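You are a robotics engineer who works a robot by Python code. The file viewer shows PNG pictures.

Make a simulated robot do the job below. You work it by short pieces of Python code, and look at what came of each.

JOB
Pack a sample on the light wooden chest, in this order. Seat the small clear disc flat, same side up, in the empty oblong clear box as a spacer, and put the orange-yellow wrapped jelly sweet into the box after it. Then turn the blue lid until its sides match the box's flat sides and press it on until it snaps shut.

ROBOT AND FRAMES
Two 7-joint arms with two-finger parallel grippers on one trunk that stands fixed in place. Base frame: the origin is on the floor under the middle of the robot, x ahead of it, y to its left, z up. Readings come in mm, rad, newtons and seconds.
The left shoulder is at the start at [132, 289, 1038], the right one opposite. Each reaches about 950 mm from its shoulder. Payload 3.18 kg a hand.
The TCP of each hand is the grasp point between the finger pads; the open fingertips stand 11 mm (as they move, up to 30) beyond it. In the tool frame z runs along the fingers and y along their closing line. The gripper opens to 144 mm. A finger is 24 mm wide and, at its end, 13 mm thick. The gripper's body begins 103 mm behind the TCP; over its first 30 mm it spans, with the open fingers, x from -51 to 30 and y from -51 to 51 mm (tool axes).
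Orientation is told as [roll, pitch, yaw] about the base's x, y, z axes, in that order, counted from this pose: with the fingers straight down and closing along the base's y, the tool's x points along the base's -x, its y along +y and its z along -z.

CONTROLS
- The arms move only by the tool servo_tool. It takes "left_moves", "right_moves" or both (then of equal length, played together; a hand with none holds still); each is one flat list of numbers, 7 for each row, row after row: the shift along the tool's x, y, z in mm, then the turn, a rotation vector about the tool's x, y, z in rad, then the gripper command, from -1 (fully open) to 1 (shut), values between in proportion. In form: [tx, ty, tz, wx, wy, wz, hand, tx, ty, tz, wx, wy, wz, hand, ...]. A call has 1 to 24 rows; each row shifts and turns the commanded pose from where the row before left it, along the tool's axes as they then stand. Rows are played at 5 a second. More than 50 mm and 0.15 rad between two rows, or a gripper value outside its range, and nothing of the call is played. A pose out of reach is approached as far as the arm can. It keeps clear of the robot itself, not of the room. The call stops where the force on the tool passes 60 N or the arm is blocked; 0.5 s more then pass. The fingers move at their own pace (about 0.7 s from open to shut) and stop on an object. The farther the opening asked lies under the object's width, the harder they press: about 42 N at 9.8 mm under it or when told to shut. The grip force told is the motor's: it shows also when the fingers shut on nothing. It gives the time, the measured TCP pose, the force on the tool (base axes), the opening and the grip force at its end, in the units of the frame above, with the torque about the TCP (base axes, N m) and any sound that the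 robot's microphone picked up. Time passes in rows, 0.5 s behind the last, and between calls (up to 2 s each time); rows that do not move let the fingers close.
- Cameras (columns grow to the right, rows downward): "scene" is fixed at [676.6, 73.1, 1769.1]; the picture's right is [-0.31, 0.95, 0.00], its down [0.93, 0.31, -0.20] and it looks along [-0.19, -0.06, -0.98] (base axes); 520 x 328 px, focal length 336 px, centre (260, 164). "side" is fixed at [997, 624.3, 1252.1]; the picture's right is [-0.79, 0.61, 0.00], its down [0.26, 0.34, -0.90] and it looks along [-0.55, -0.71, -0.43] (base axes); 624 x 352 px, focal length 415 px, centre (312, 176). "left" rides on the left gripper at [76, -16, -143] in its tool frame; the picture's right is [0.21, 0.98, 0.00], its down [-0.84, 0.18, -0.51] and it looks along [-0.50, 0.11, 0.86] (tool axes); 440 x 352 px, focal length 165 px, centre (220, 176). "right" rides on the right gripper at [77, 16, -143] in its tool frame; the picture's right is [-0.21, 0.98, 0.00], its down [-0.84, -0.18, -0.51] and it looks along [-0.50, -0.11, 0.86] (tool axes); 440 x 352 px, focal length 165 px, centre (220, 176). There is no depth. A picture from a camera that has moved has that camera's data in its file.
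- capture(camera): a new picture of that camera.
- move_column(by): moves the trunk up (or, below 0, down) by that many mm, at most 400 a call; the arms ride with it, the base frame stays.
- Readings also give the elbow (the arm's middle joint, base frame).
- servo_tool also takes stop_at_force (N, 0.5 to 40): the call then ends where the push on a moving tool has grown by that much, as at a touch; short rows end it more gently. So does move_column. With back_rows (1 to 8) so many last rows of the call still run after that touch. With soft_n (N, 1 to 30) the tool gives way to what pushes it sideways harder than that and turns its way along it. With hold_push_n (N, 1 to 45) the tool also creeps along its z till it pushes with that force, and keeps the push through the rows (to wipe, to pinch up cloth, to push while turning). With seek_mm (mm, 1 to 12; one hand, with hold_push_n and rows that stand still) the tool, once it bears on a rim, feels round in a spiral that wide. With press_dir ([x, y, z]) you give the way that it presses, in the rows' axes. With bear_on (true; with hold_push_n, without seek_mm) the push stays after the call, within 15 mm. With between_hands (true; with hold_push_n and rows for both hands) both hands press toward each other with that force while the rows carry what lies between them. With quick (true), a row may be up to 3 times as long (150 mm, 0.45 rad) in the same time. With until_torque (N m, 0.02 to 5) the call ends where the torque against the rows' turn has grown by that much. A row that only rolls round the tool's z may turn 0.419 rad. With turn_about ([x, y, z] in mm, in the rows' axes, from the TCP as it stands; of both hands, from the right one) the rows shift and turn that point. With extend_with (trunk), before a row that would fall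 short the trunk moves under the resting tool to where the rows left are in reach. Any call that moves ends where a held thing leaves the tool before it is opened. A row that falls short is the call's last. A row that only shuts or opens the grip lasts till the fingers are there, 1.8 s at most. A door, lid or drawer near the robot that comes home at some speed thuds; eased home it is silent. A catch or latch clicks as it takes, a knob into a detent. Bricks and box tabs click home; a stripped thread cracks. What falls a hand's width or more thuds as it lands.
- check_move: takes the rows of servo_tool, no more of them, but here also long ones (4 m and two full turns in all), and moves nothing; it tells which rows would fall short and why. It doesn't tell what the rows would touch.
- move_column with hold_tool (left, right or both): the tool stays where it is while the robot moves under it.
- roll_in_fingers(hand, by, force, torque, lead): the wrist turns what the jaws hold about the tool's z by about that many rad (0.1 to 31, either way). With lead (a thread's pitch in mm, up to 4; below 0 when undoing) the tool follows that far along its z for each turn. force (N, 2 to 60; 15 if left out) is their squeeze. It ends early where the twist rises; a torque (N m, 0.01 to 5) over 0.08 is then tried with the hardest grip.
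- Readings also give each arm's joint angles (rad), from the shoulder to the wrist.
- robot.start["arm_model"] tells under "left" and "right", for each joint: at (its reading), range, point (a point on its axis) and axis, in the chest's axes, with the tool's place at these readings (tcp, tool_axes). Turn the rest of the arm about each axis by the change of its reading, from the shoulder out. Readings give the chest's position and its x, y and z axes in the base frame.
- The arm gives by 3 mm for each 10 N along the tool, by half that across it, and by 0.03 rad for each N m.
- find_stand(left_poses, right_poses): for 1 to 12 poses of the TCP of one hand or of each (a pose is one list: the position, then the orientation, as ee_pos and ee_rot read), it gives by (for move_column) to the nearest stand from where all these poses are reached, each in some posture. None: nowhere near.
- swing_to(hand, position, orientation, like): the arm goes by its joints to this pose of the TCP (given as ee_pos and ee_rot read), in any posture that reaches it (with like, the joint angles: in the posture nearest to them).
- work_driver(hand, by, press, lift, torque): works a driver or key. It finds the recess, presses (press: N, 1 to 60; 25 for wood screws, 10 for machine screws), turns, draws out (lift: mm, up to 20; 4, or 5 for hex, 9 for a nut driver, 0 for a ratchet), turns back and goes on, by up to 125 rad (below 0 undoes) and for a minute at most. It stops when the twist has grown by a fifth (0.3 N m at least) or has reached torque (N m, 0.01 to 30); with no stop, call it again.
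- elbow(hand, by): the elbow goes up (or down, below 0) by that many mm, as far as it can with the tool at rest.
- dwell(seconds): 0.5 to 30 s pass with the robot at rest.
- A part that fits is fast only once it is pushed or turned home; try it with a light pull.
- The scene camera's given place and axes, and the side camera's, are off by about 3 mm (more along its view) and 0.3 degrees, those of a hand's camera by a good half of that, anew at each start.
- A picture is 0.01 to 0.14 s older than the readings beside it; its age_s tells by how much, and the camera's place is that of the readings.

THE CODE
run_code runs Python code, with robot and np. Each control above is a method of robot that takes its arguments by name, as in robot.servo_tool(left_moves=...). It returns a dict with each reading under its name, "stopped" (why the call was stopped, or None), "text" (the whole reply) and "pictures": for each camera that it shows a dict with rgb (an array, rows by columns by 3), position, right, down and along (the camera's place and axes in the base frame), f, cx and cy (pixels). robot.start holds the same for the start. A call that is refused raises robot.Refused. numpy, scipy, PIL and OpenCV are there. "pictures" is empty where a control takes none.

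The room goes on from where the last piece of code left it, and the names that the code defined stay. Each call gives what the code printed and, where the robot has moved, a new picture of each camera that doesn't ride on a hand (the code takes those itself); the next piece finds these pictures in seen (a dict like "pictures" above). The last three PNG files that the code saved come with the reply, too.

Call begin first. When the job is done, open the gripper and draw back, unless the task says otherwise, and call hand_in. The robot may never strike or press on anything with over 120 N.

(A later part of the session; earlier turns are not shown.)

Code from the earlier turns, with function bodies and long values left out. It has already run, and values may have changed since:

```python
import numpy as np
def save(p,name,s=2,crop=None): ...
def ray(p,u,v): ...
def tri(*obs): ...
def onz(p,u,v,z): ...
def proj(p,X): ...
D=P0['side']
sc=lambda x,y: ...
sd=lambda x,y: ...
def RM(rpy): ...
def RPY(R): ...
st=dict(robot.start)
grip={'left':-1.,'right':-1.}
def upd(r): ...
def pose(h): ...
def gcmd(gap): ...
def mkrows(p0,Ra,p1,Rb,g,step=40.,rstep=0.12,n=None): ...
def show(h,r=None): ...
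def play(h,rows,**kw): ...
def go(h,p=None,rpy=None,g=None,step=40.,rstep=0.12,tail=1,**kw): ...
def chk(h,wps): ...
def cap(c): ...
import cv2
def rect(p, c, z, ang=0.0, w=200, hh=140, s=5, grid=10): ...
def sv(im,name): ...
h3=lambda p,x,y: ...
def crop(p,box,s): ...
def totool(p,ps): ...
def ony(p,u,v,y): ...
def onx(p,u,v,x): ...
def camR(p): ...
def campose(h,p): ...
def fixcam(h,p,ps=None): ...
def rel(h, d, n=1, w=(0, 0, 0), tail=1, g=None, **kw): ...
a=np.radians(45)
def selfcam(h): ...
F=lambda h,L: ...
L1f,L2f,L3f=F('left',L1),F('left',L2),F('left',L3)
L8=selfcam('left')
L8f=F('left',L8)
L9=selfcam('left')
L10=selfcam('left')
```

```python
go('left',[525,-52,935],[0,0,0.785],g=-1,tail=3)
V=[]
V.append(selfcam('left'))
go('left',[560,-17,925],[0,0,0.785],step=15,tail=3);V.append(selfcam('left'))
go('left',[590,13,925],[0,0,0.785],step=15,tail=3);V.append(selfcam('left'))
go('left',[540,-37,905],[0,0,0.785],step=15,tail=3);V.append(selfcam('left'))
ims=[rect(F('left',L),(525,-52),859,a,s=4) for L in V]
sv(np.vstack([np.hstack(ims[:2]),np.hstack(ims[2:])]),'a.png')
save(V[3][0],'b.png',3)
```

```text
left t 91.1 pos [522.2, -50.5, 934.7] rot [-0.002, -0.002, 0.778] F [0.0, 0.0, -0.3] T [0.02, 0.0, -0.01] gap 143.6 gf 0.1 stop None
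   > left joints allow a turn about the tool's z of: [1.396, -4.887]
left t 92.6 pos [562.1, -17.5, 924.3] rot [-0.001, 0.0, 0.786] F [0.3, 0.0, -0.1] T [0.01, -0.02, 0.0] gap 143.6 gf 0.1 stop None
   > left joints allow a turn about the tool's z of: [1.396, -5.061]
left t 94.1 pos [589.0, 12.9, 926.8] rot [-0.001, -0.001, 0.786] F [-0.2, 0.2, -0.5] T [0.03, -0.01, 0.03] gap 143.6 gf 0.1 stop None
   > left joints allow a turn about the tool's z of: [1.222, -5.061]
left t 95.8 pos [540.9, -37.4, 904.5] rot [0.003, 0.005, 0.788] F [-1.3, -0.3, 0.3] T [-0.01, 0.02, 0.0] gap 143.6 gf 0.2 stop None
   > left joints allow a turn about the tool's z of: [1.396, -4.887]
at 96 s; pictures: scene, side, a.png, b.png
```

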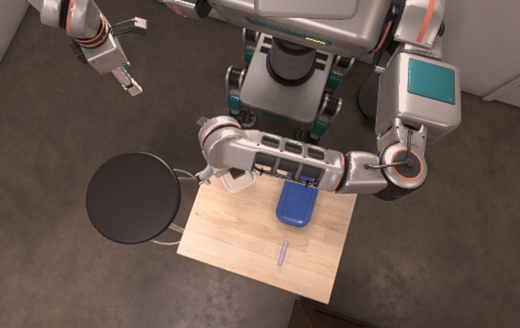

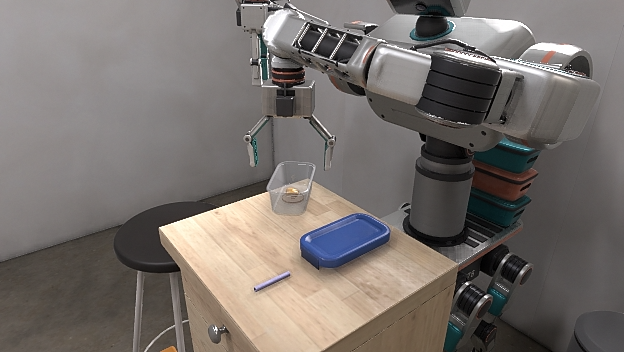

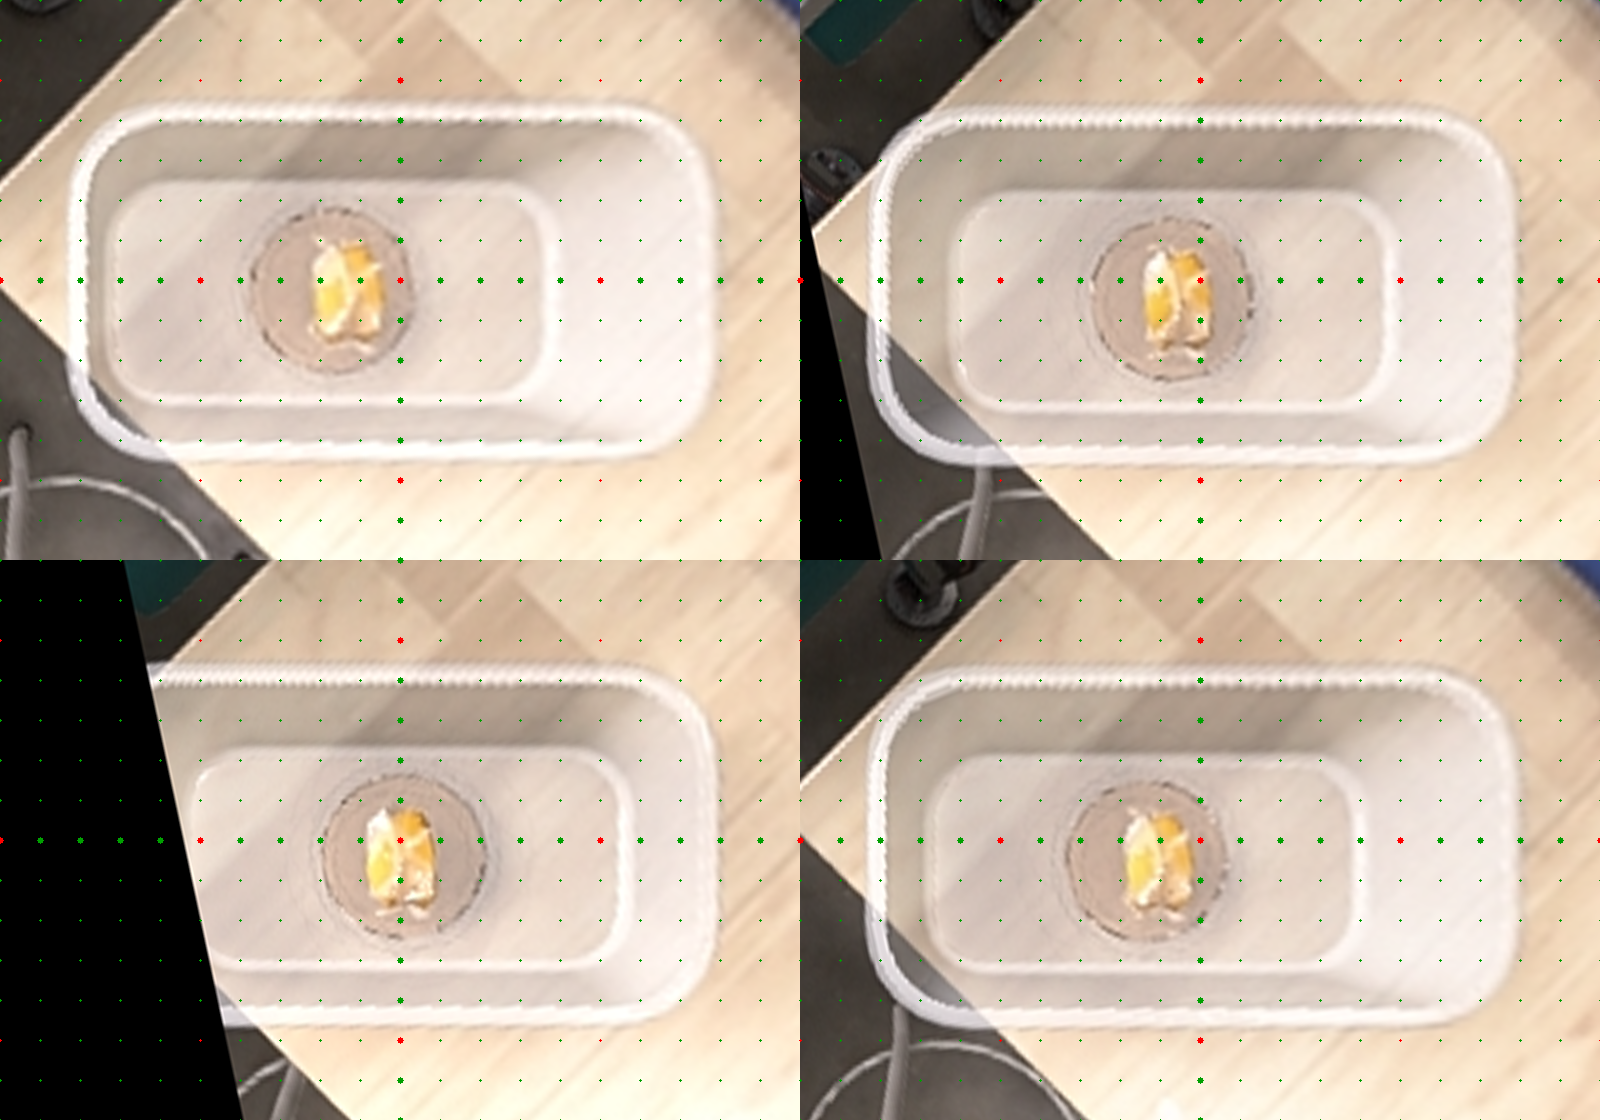

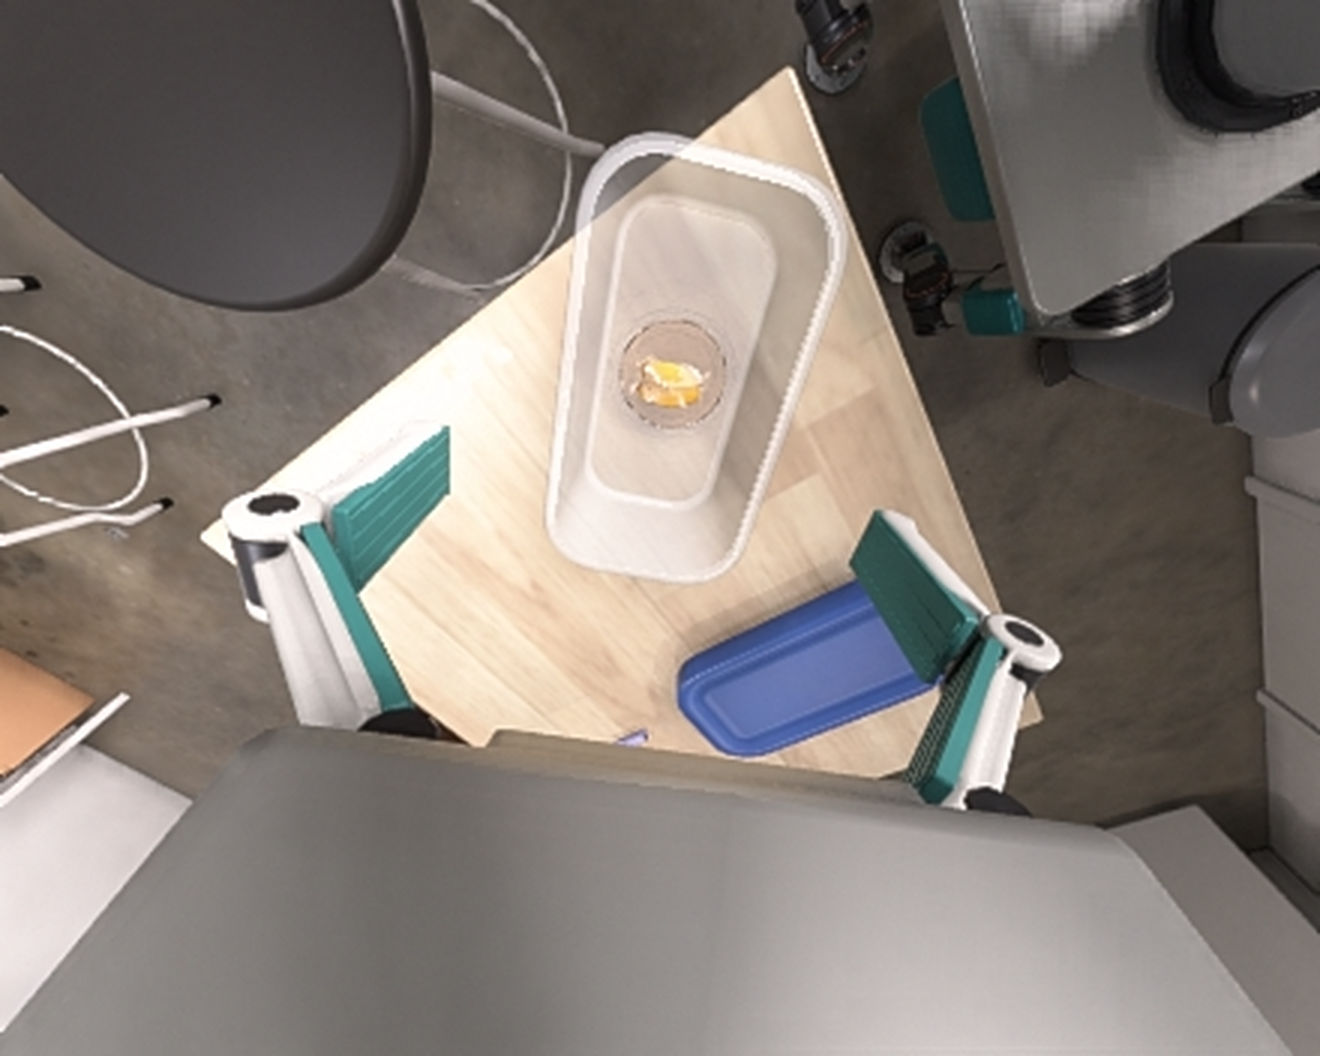

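```python
go('left',[549,60,930],[0,0,1.571],step=25,tail=1)
go('left',[549,90,880],[0,0,1.571],step=15,tail=3)
W=[selfcam('left')]
go('left',[549,150,900],[0,0,0.0],step=25,tail=1)
go('left',[450,150,870],[0,0,0.0],step=20,tail=3)
W.append(selfcam('left'))
go('left',[549,152,875],[0,0,0.0],step=20,tail=3)
W.append(selfcam('left'))
sv(crop(W[0][0],(100,110,340,260),6),'a.png')
sv(crop(W[1][0],(140,140,300,260),8),'b.png')
save(W[2][0],'c.png',3)
```

```text
left t 97.7 pos [547.9, 59.8, 928.4] rot [-0.001, 0.003, 1.569] F [-0.2, 0.3, 0.1] T [0.0, -0.05, -0.02] gap 143.6 gf 0.1 stop None
   > left joints allow a turn about the tool's z of: [2.094, -4.363]
left t 99.1 pos [550.5, 91.7, 880.2] rot [-0.002, 0.003, 1.568] F [-0.5, -0.2, -0.4] T [0.01, -0.01, 0.01] gap 143.6 gf 0.0 stop None
   > left joints allow a turn about the tool's z of: [2.269, -4.363]
left t 102.6 pos [548.8, 149.1, 900.8] rot [0.005, 0.0, 0.002] F [0.1, 0.7, -0.4] T [-0.02, 0.0, -0.03] gap 143.6 gf 0.1 stop None
   > left joints allow a turn about the tool's z of: [0.524, -5.934]
left t 104.5 pos [449.9, 149.9, 869.3] rot [0.005, -0.001, 0.004] F [0.1, -0.5, 0.6] T [-0.02, 0.02, -0.02] gap 143.6 gf 0.1 stop None
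   > left joints allow a turn about the tool's z of: [0.873, -5.76]
left t 106.3 pos [547.9, 151.4, 875.0] rot [-0.005, 0.005, -0.004] F [-0.6, 0.1, -0.5] T [0.03, -0.01, 0.01] gap 143.6 gf 0.0 stop None
   > left joints allow a turn about the tool's z of: [0.524, -5.934]
at 106 s; pictures: scene, side, a.png, b.png, c.png
```

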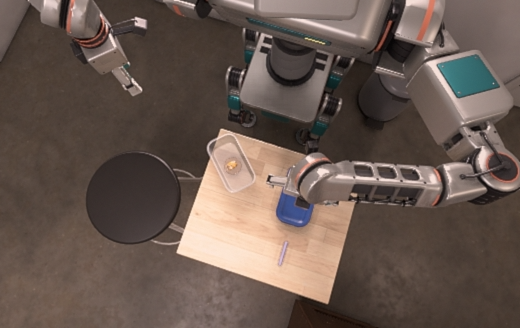

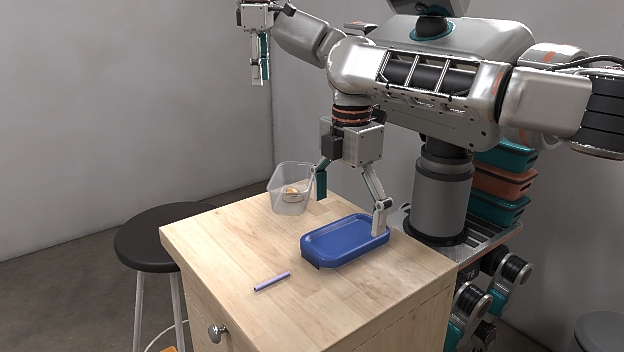

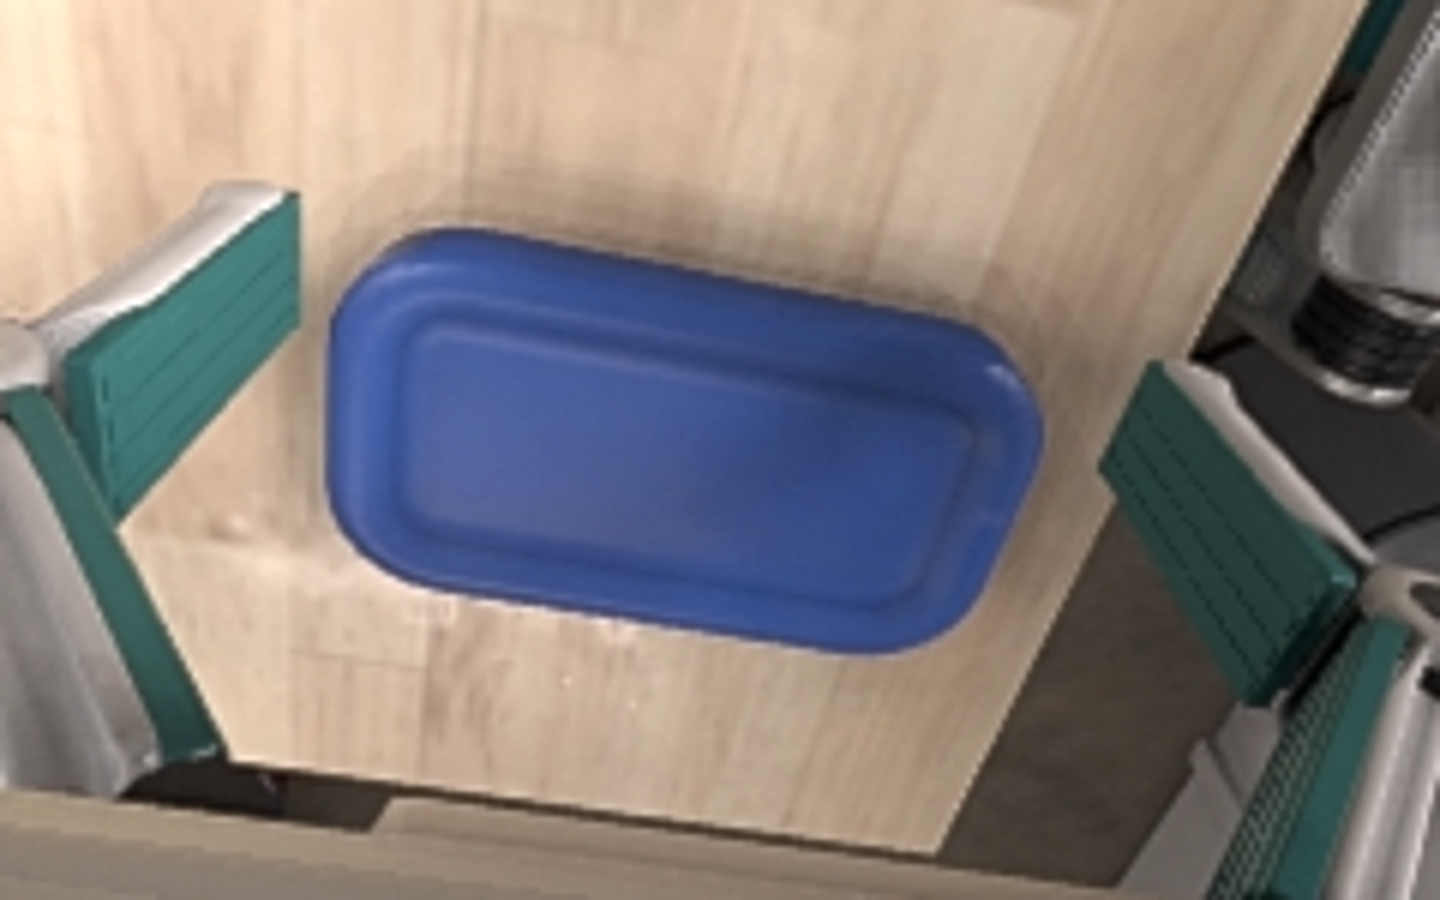

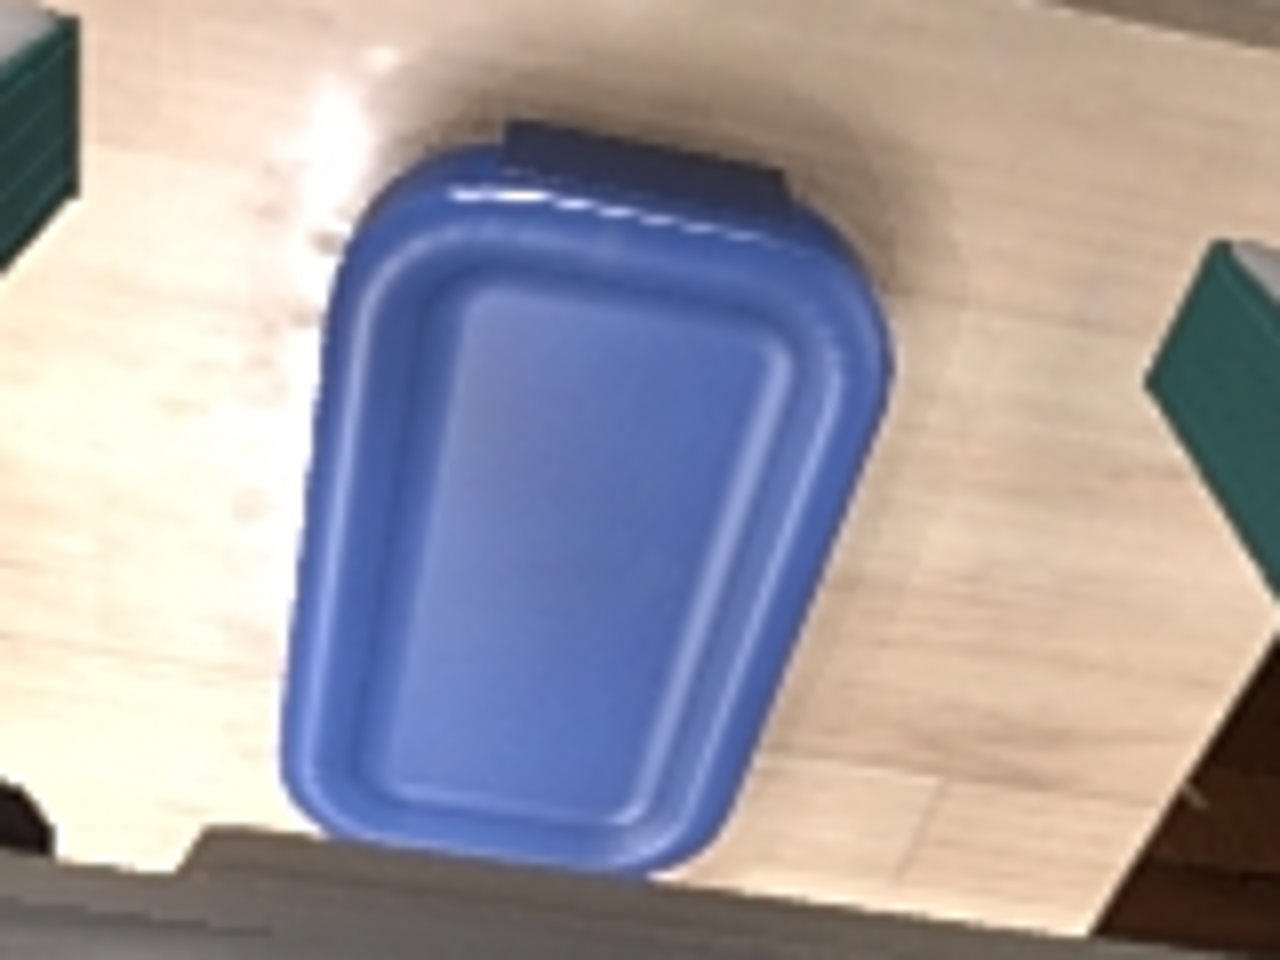

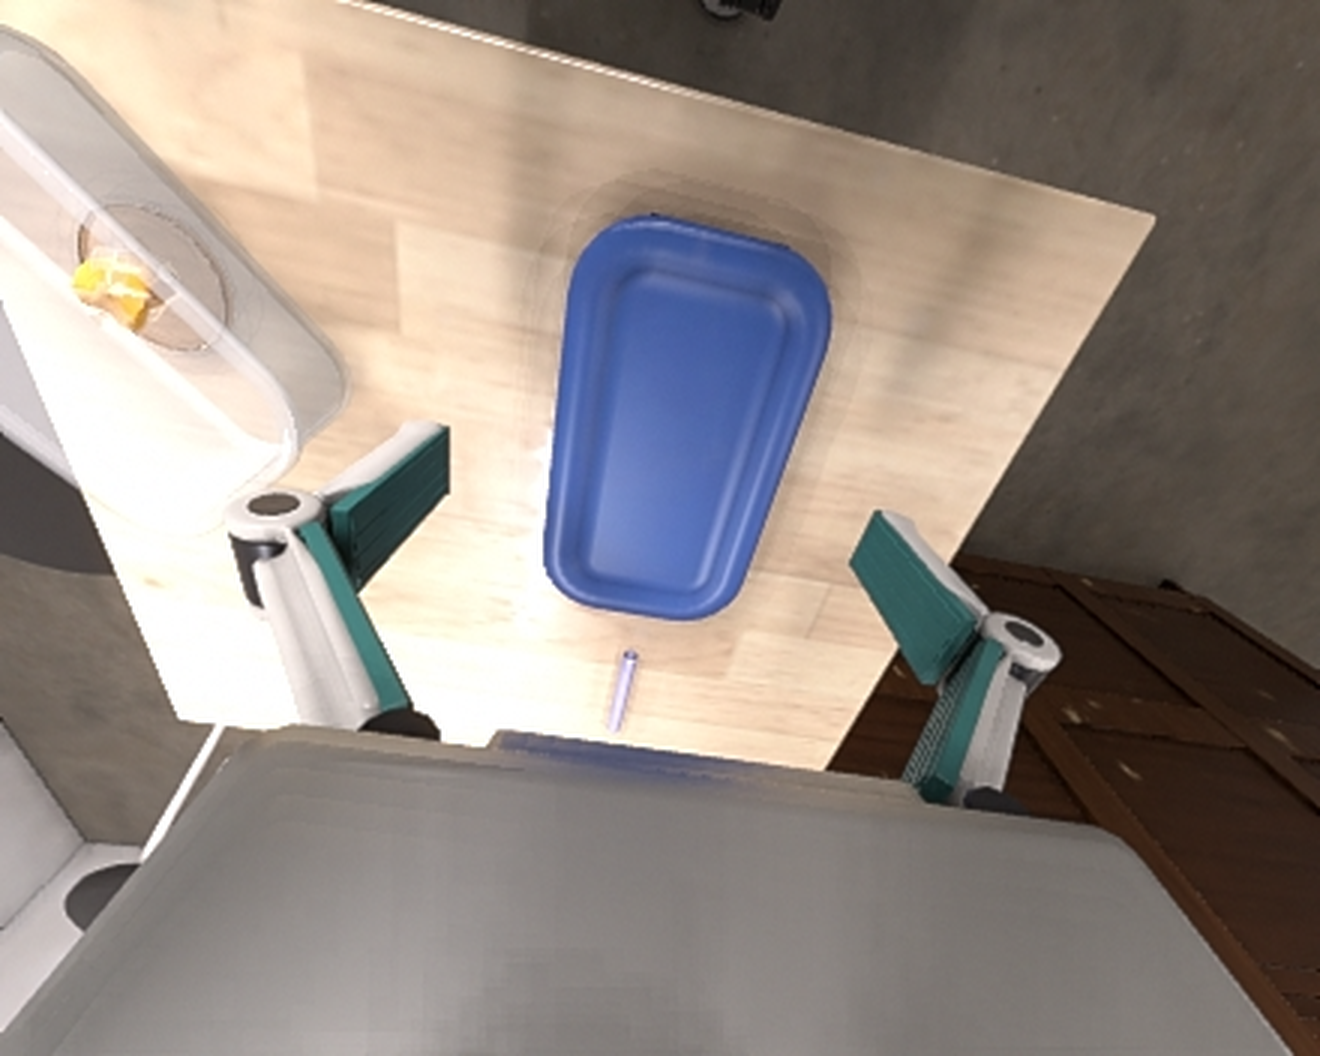

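```python
from scipy.optimize import least_squares
from scipy.spatial import ConvexHull
def bluecontour(p,up=4,ymax=None):
    im=cv2.resize(np.array(p['rgb']).astype(np.float32),None,fx=up,fy=up,interpolation=cv2.INTER_CUBIC)
    b=im[...,2]-im[...,0]
    m=((b>12)&(im[...,2]-im[...,1]>12)).astype(np.uint8)
    n,lab,stt,_=cv2.connectedComponentsWithStats(m)
    k=1+np.argmax(stt[1:,4])
    c=max(cv2.findContours((lab==k).astype(np.uint8),cv2.RETR_EXTERNAL,cv2.CHAIN_APPROX_NONE)[0],key=len)[:,0,:].astype(float)
    c=(c[::4]+0.5)/up
    if ymax: c=c[c[:,1]<ymax]
    return c
def rrect(a_,b_,r,n=12):
    P=[]
    for k,(sx,sy) in enumerate([(1,1),(-1,1),(-1,-1),(1,-1)]):
        t=np.linspace(0,np.pi/2,n)+k*np.pi/2
        P.append(np.stack([sx*(a_-r)+r*np.cos(t),sy*(b_-r)+r*np.sin(t)],1))
    return np.vstack(P)
def place(P2,z,cx,cy,th):
    c,s=np.cos(th),np.sin(th)
    return np.stack([cx+c*P2[:,0]-s*P2[:,1],cy+s*P2[:,0]+c*P2[:,1],np.full(len(P2),z)],1)
def sdhull(uv,pts_):
    h=ConvexHull(uv);return (pts_@h.equations[:,:2].T+h.equations[:,2]).max(1)
def lidpts(x):
    cx,cy,th,a_,b_,r,zb,zt=x[:8]
    return np.vstack([place(rrect(a_,b_,r),zb,cx,cy,th),place(rrect(a_,b_,r),zt-3,cx,cy,th),place(rrect(a_-1,b_-1,r-1),zt-1,cx,cy,th),place(rrect(a_-3,b_-3,r-3),zt,cx,cy,th)])
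views=[L1f,F('left',W[0]),F('left',W[2]),F('left',W[1]),F('left',V[3])]
cs=[bluecontour(views[0]),bluecontour(views[1]),bluecontour(views[2]),bluecontour(views[3],ymax=238)]
c=bluecontour(views[4]);cs.append(c[c[:,0]<275])
def res(x):
    X=lidpts(x);out=[]
    for i,(p,c) in enumerate(zip(views,cs)):
        out.append(sdhull(proj(p,X+x[8+3*i:11+3*i]),c))
    out.append(x[8:]*1.5)
    return np.concatenate(out)
x0=np.r_[549,152,0,84,48,25,808,826,np.zeros(15)]
sol=least_squares(res,x0,loss='cauchy',f_scale=0.5,diff_step=None,x_scale=np.r_[1,1,0.01,np.ones(20)])
print(sol.x[:8],np.degrees(sol.x[2]),sol.x[8:].reshape(-1,3),np.median(np.abs(sol.fun)))
LID=sol.x[:8].copy()
def overlay(p,Xs,box,s):
    im=crop(p,box,s).copy()
    for X,col in Xs:
        uv=(proj(p,X)-np.array(box[:2]))*s
        cv2.polylines(im,[np.round(uv).astype(np.int32)],True,col,1,cv2.LINE_AA)
    return im
def lidlines(x): 
    cx,cy,th,a_,b_,r,zb,zt=x[:8]
    return [(place(rrect(a_,b_,r),zb,cx,cy,th),(255,0,0)),(place(rrect(a_-3,b_-3,r-3),zt,cx,cy,th),(255,255,0))]
sv(overlay(views[3],lidlines(LID),(140,140,300,260),7),'a.png')
sv(overlay(D,lidlines(LID),(290,200,400,280),10),'b.png')
print([onz(views[3],140+x/8,140+y/8,799) for x,y in ((509,121),(783,170))])
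```

```text
[548.9  153.19   0.    85.67  49.19  30.81 810.81 825.45] 0.1102828242968453 [[-0.13 -0.09 -0.1 ]
 [ 0.62  0.41 -0.25]
 [-0.2  -0.04  0.02]
 [ 0.15  0.06  0.6 ]
 [-0.01 -0.11  1.15]] 0.12287459562469394
[array([466.53, 128.43, 799.  ]), array([465.54, 177.81, 799.  ])]
at 106 s; pictures: a.png, b.png
```

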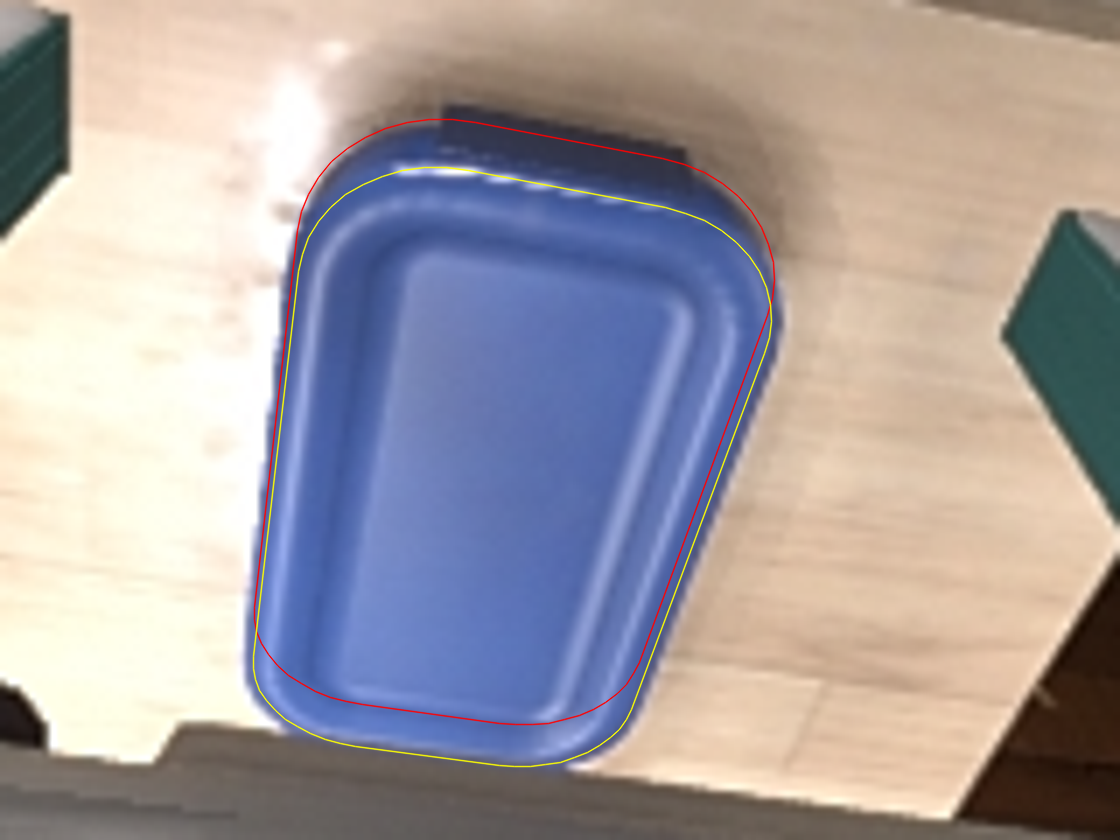

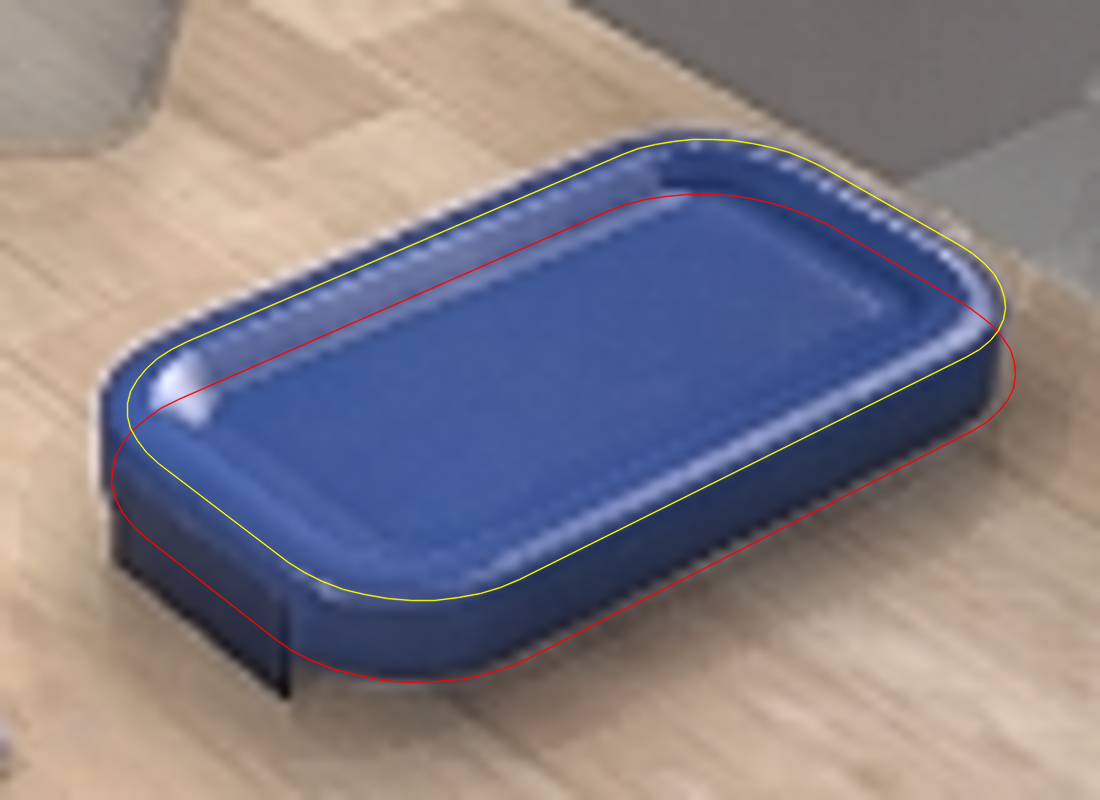

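```python
go('left',[548.9,153.2,860],[0,0,0.002],g=gcmd(120),step=8,tail=3)
go('left',[548.9,153.2,834],[0,0,0.002],step=4,tail=2,stop_at_force=4)
W.append(selfcam('left'))
def fitlid(p,x,ymax=None,free=(0,1,2),mask=None):
    c=bluecontour(p,ymax=ymax)
    if mask is not None: c=c[mask(c)]
    def f(y):
        xx=x.copy();xx[list(free)]=y
        return sdhull(proj(p,lidpts(xx)),c)
    s=least_squares(f,x[list(free)],loss='cauchy',f_scale=0.4,x_scale=[0.01 if k==2 else 1 for k in free])
    xx=x.copy();xx[list(free)]=s.x
    return xx,np.median(np.abs(s.fun))
p=F('left',W[-1]);x,e=fitlid(p,LID);print(x,np.degrees(x[2]),e,'offset',x[:2]-pose('left')[0][:2])
sv(overlay(p,lidlines(x),(120,60,320,250),5),'a.png')
```

```text
left t 107.3 pos [548.2, 154.2, 862.1] rot [-0.002, -0.005, 0.004] F [0.1, -0.1, 0.0] T [0.01, 0.01, -0.02] gap 119.7 gf 0.0 stop None
   > left joints allow a turn about the tool's z of: [0.524, -5.934]
left t 109.5 pos [549.1, 154.0, 832.6] rot [0.003, 0.006, 0.004] F [-0.5, 0.9, 1.0] T [0.01, 0.02, 0.04] gap 119.7 gf 0.1 stop None
   > left joints allow a turn about the tool's z of: [0.698, -5.934]
[548.81 153.43   0.01  85.67  49.19  30.81 810.81 825.45] 0.3431830669729441 0.2950264548033914 offset [-0.29 -0.57]
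at 110 s; pictures: scene, side, a.png
```

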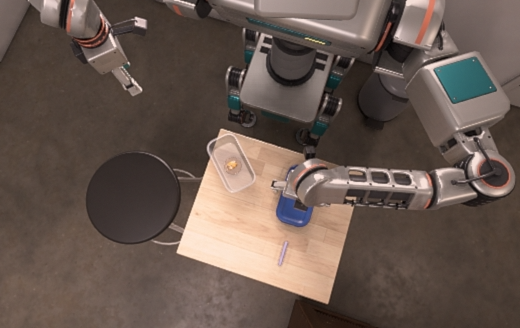

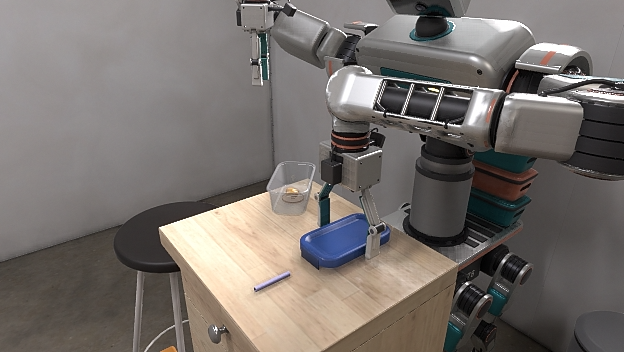

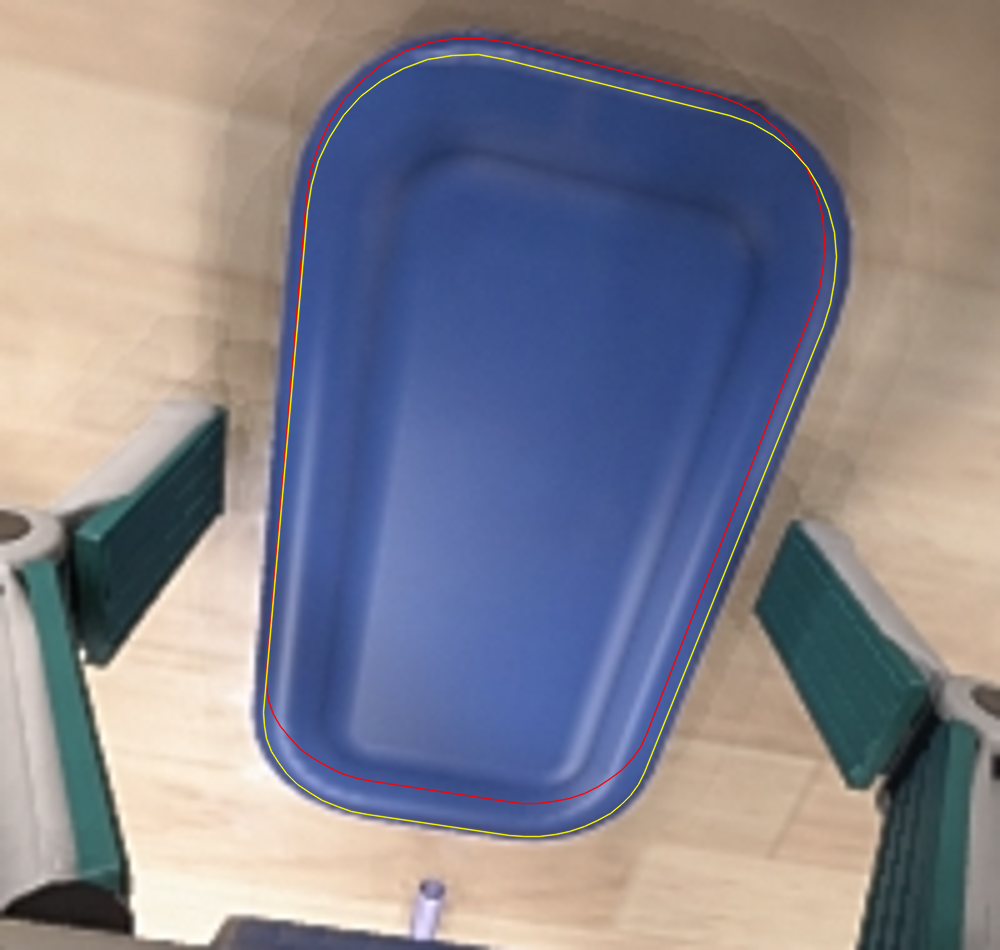

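```python
rel('left',[0,-0.4,-1.5],w=[-0.002,-0.004,0],n=1)
grip['left']=gcmd(87)
play('left',[[0]*6+[gcmd(g)] for g in (112,106,102,98,94,90,87,87,87,87)])
W.append(selfcam('left'));G0=W[-1]
x,e=fitlid(F('left',G0),LID);print(x,np.degrees(x[2]),e,'offset',x[:2]-pose('left')[0][:2])
rel('left',[0,0,30],n=6,tail=3)
G1=selfcam('left')
sv(np.hstack([crop(G0[0],(120,60,320,250),4),crop(G1[0],(120,60,320,250),4)]),'a.png')
sv(crop(cap('side'),(280,160,420,280),8),'b.png')
```

```text
left t 110.5 pos [548.5, 152.0, 832.2] rot [-0.001, -0.001, 0.002] F [0.3, 0.4, 0.7] T [-0.04, -0.01, -0.01] gap 119.7 gf 0.0 stop None
   > left joints allow a turn about the tool's z of: [0.698, -5.934]
left t 112.8 pos [548.4, 152.0, 832.1] rot [-0.001, -0.001, 0.002] F [0.4, 0.3, 0.4] T [-0.04, 0.01, 0.01] gap 97.5 gf 40.5 stop None
   > left joints allow a turn about the tool's z of: [0.698, -5.934]
[547.92 151.38   0.    85.67  49.19  30.81 810.81 825.45] 0.279891129525696 0.3317905801909262 offset [-0.48 -0.62]
left t 114.7 pos [549.6, 153.6, 859.4] rot [-0.001, -0.001, 0.002] F [0.4, -0.4, -0.1] T [-0.04, 0.0, 0.01] gap 97.5 gf 40.3 stop None
   > left joints allow a turn about the tool's z of: [0.524, -5.934]
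at 115 s; pictures: scene, side, a.png, b.png
```

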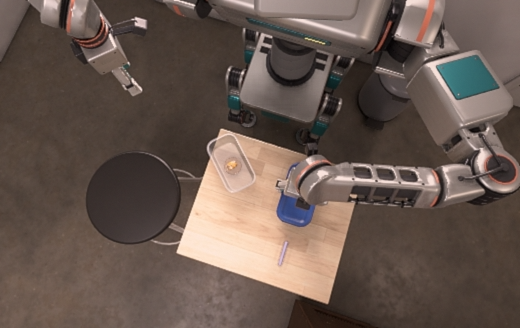

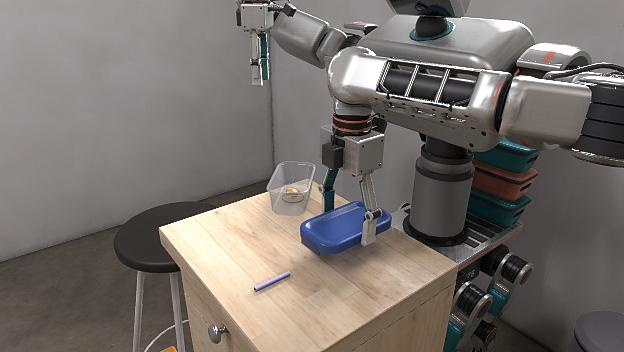

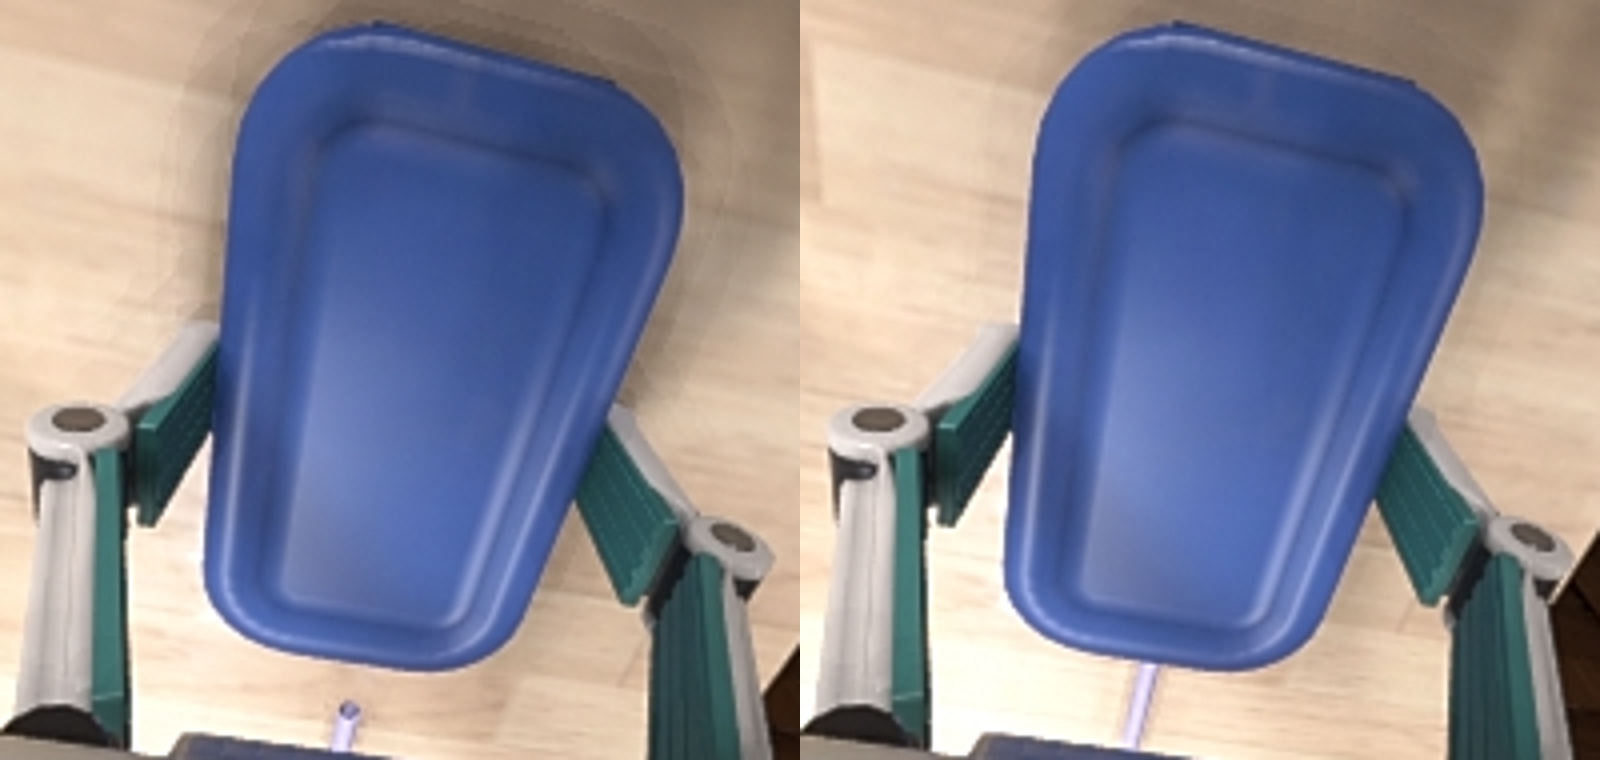

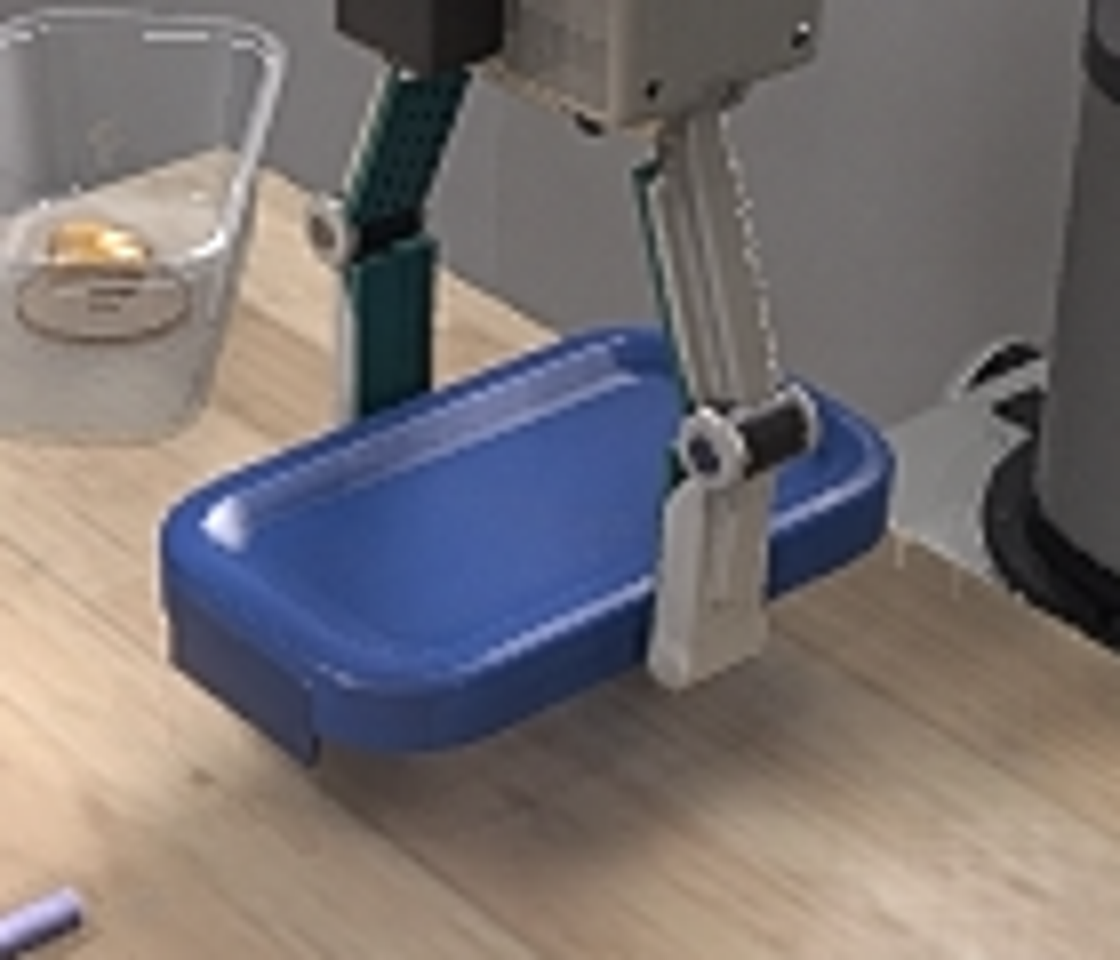

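```python
rel('left',[0,0,70],n=5)
go('left',[524.5,-53.4,930],[0,0,0.782],step=15,rstep=0.06,tail=3)
H1=selfcam('left')
save(H1[0],'a.png',3)
sv(crop(cap('side'),(245,110,345,220),9),'b.png')
print(st['left_joint angles'],st['left_elbow'])
```

```text
left t 116.2 pos [548.5, 152.2, 932.0] rot [-0.001, -0.001, 0.002] F [-0.1, 0.4, -0.3] T [-0.02, 0.01, 0.0] gap 97.5 gf 40.5 stop None
   > left joints allow a turn about the tool's z of: [0.524, -5.934]
left t 119.9 pos [524.6, -53.5, 930.0] rot [0.001, 0.001, 0.779] F [-1.0, -0.6, 0.0] T [-0.01, -0.02, -0.01] gap 97.5 gf 40.4 stop None
   > left joints allow a turn about the tool's z of: [1.396, -4.887]
[2.204, 0.059, -1.456, 1.566, -2.046, 2.094, -1.541] [485.7, 279.4, 1131.3]
at 120 s; pictures: scene, side, a.png, b.png
```

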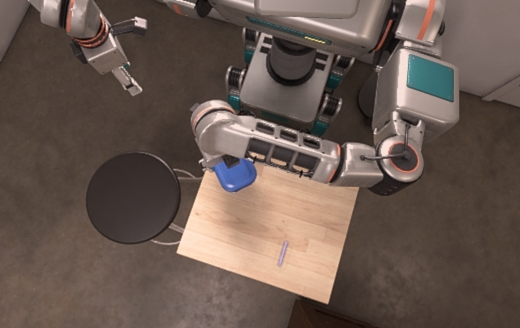

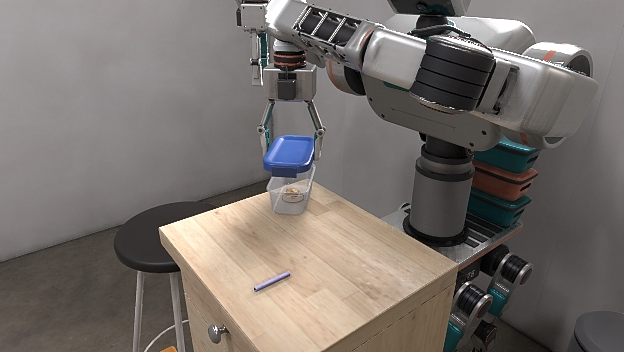

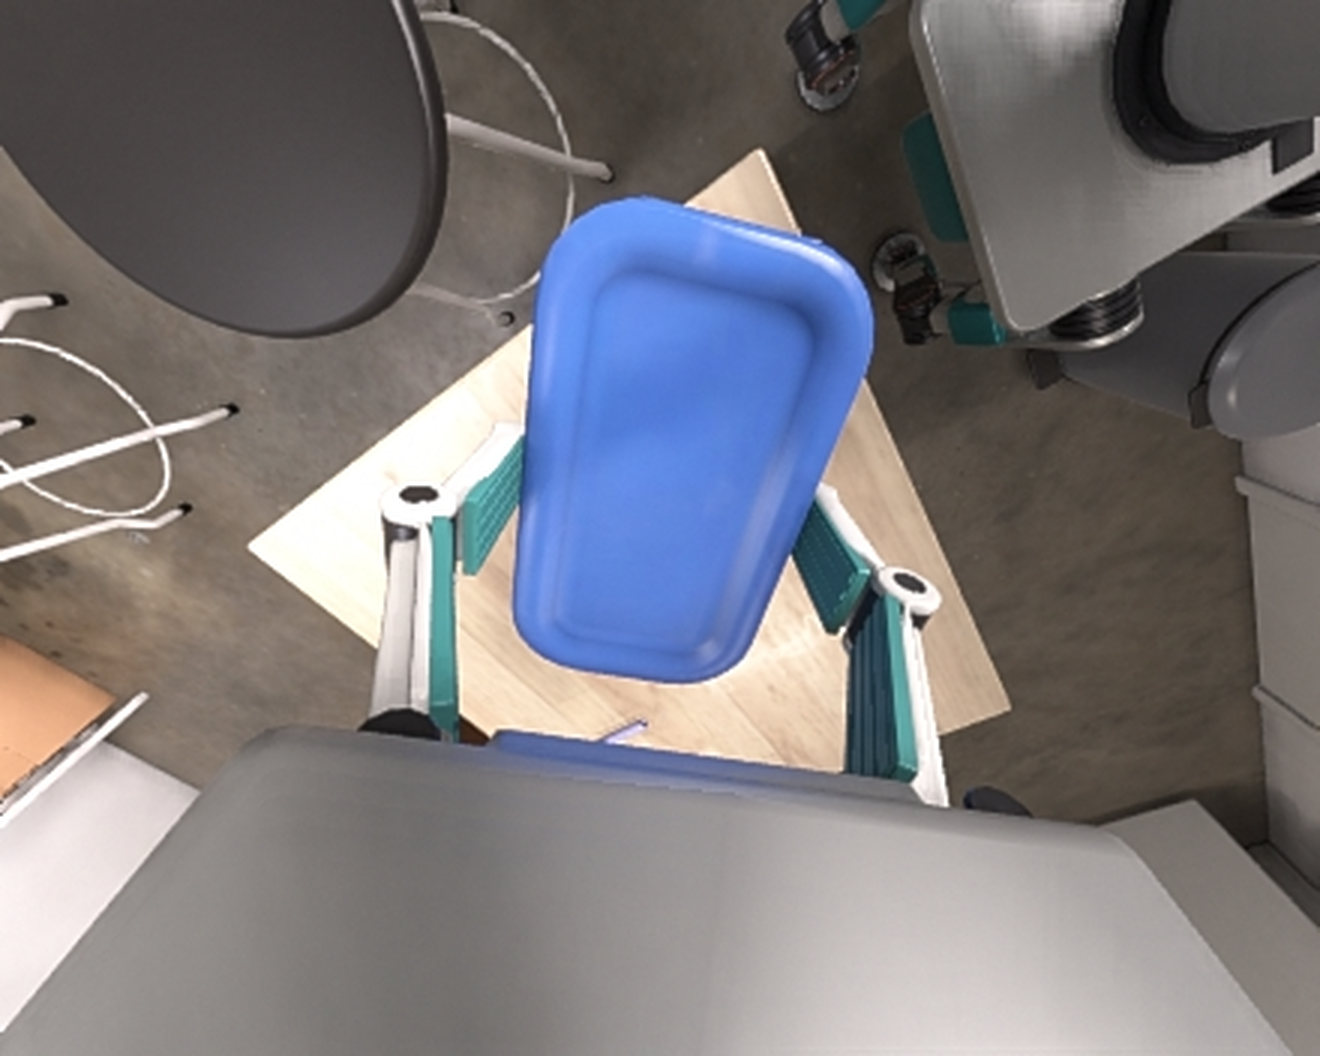

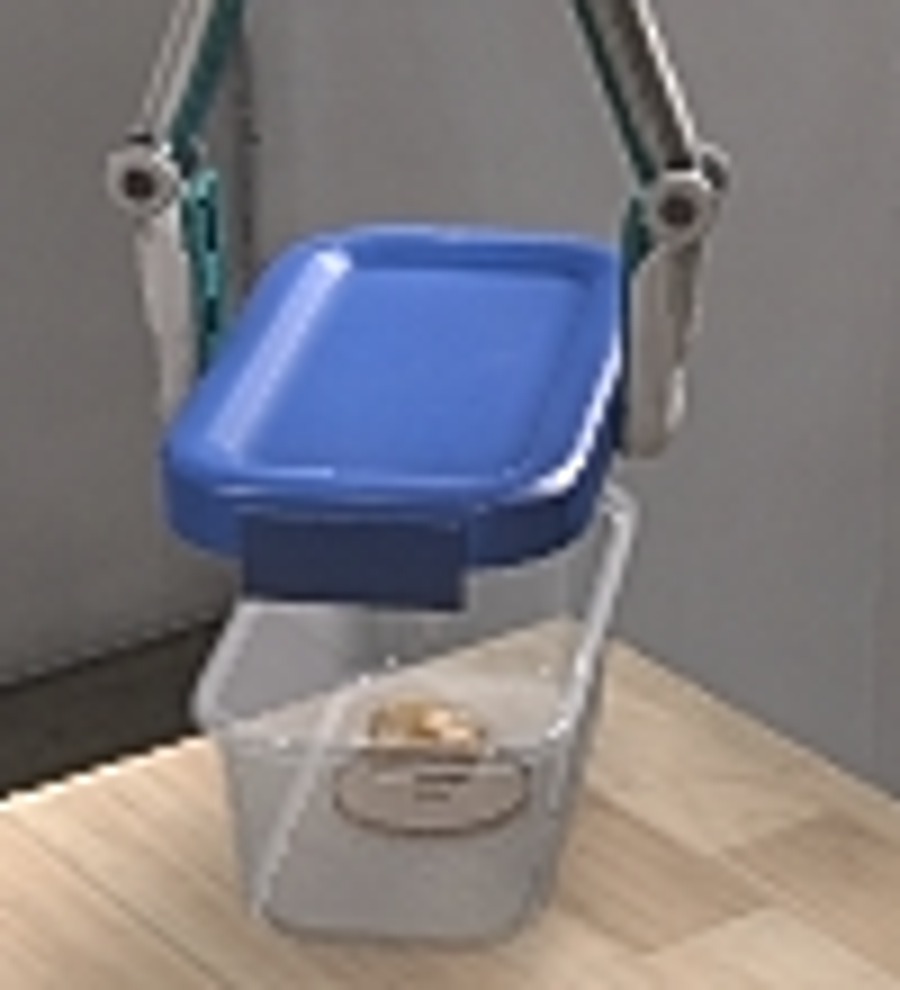

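```python
rel('left',[0,0,-30],n=6,w=[0,0,0.002],tail=3)
H2=selfcam('left');Sd=cap('side')
sv(crop(Sd,(245,120,345,220),10),'b.png')
def corner(p):
    return rect(p,(430,-122),799,0,60,60,s=8)
sv(np.hstack([corner(F('left',L)) for L in (V[0],V[3],H1,H2)]),'a.png')
```

```text
left t 121.7 pos [526.1, -53.3, 898.4] rot [0.001, 0.003, 0.779] F [-0.3, -0.5, -0.7] T [0.0, -0.01, -0.03] gap 97.5 gf 40.2 stop None
   > left joints allow a turn about the tool's z of: [1.571, -4.887]
at 122 s; pictures: scene, side, b.png, a.png
```

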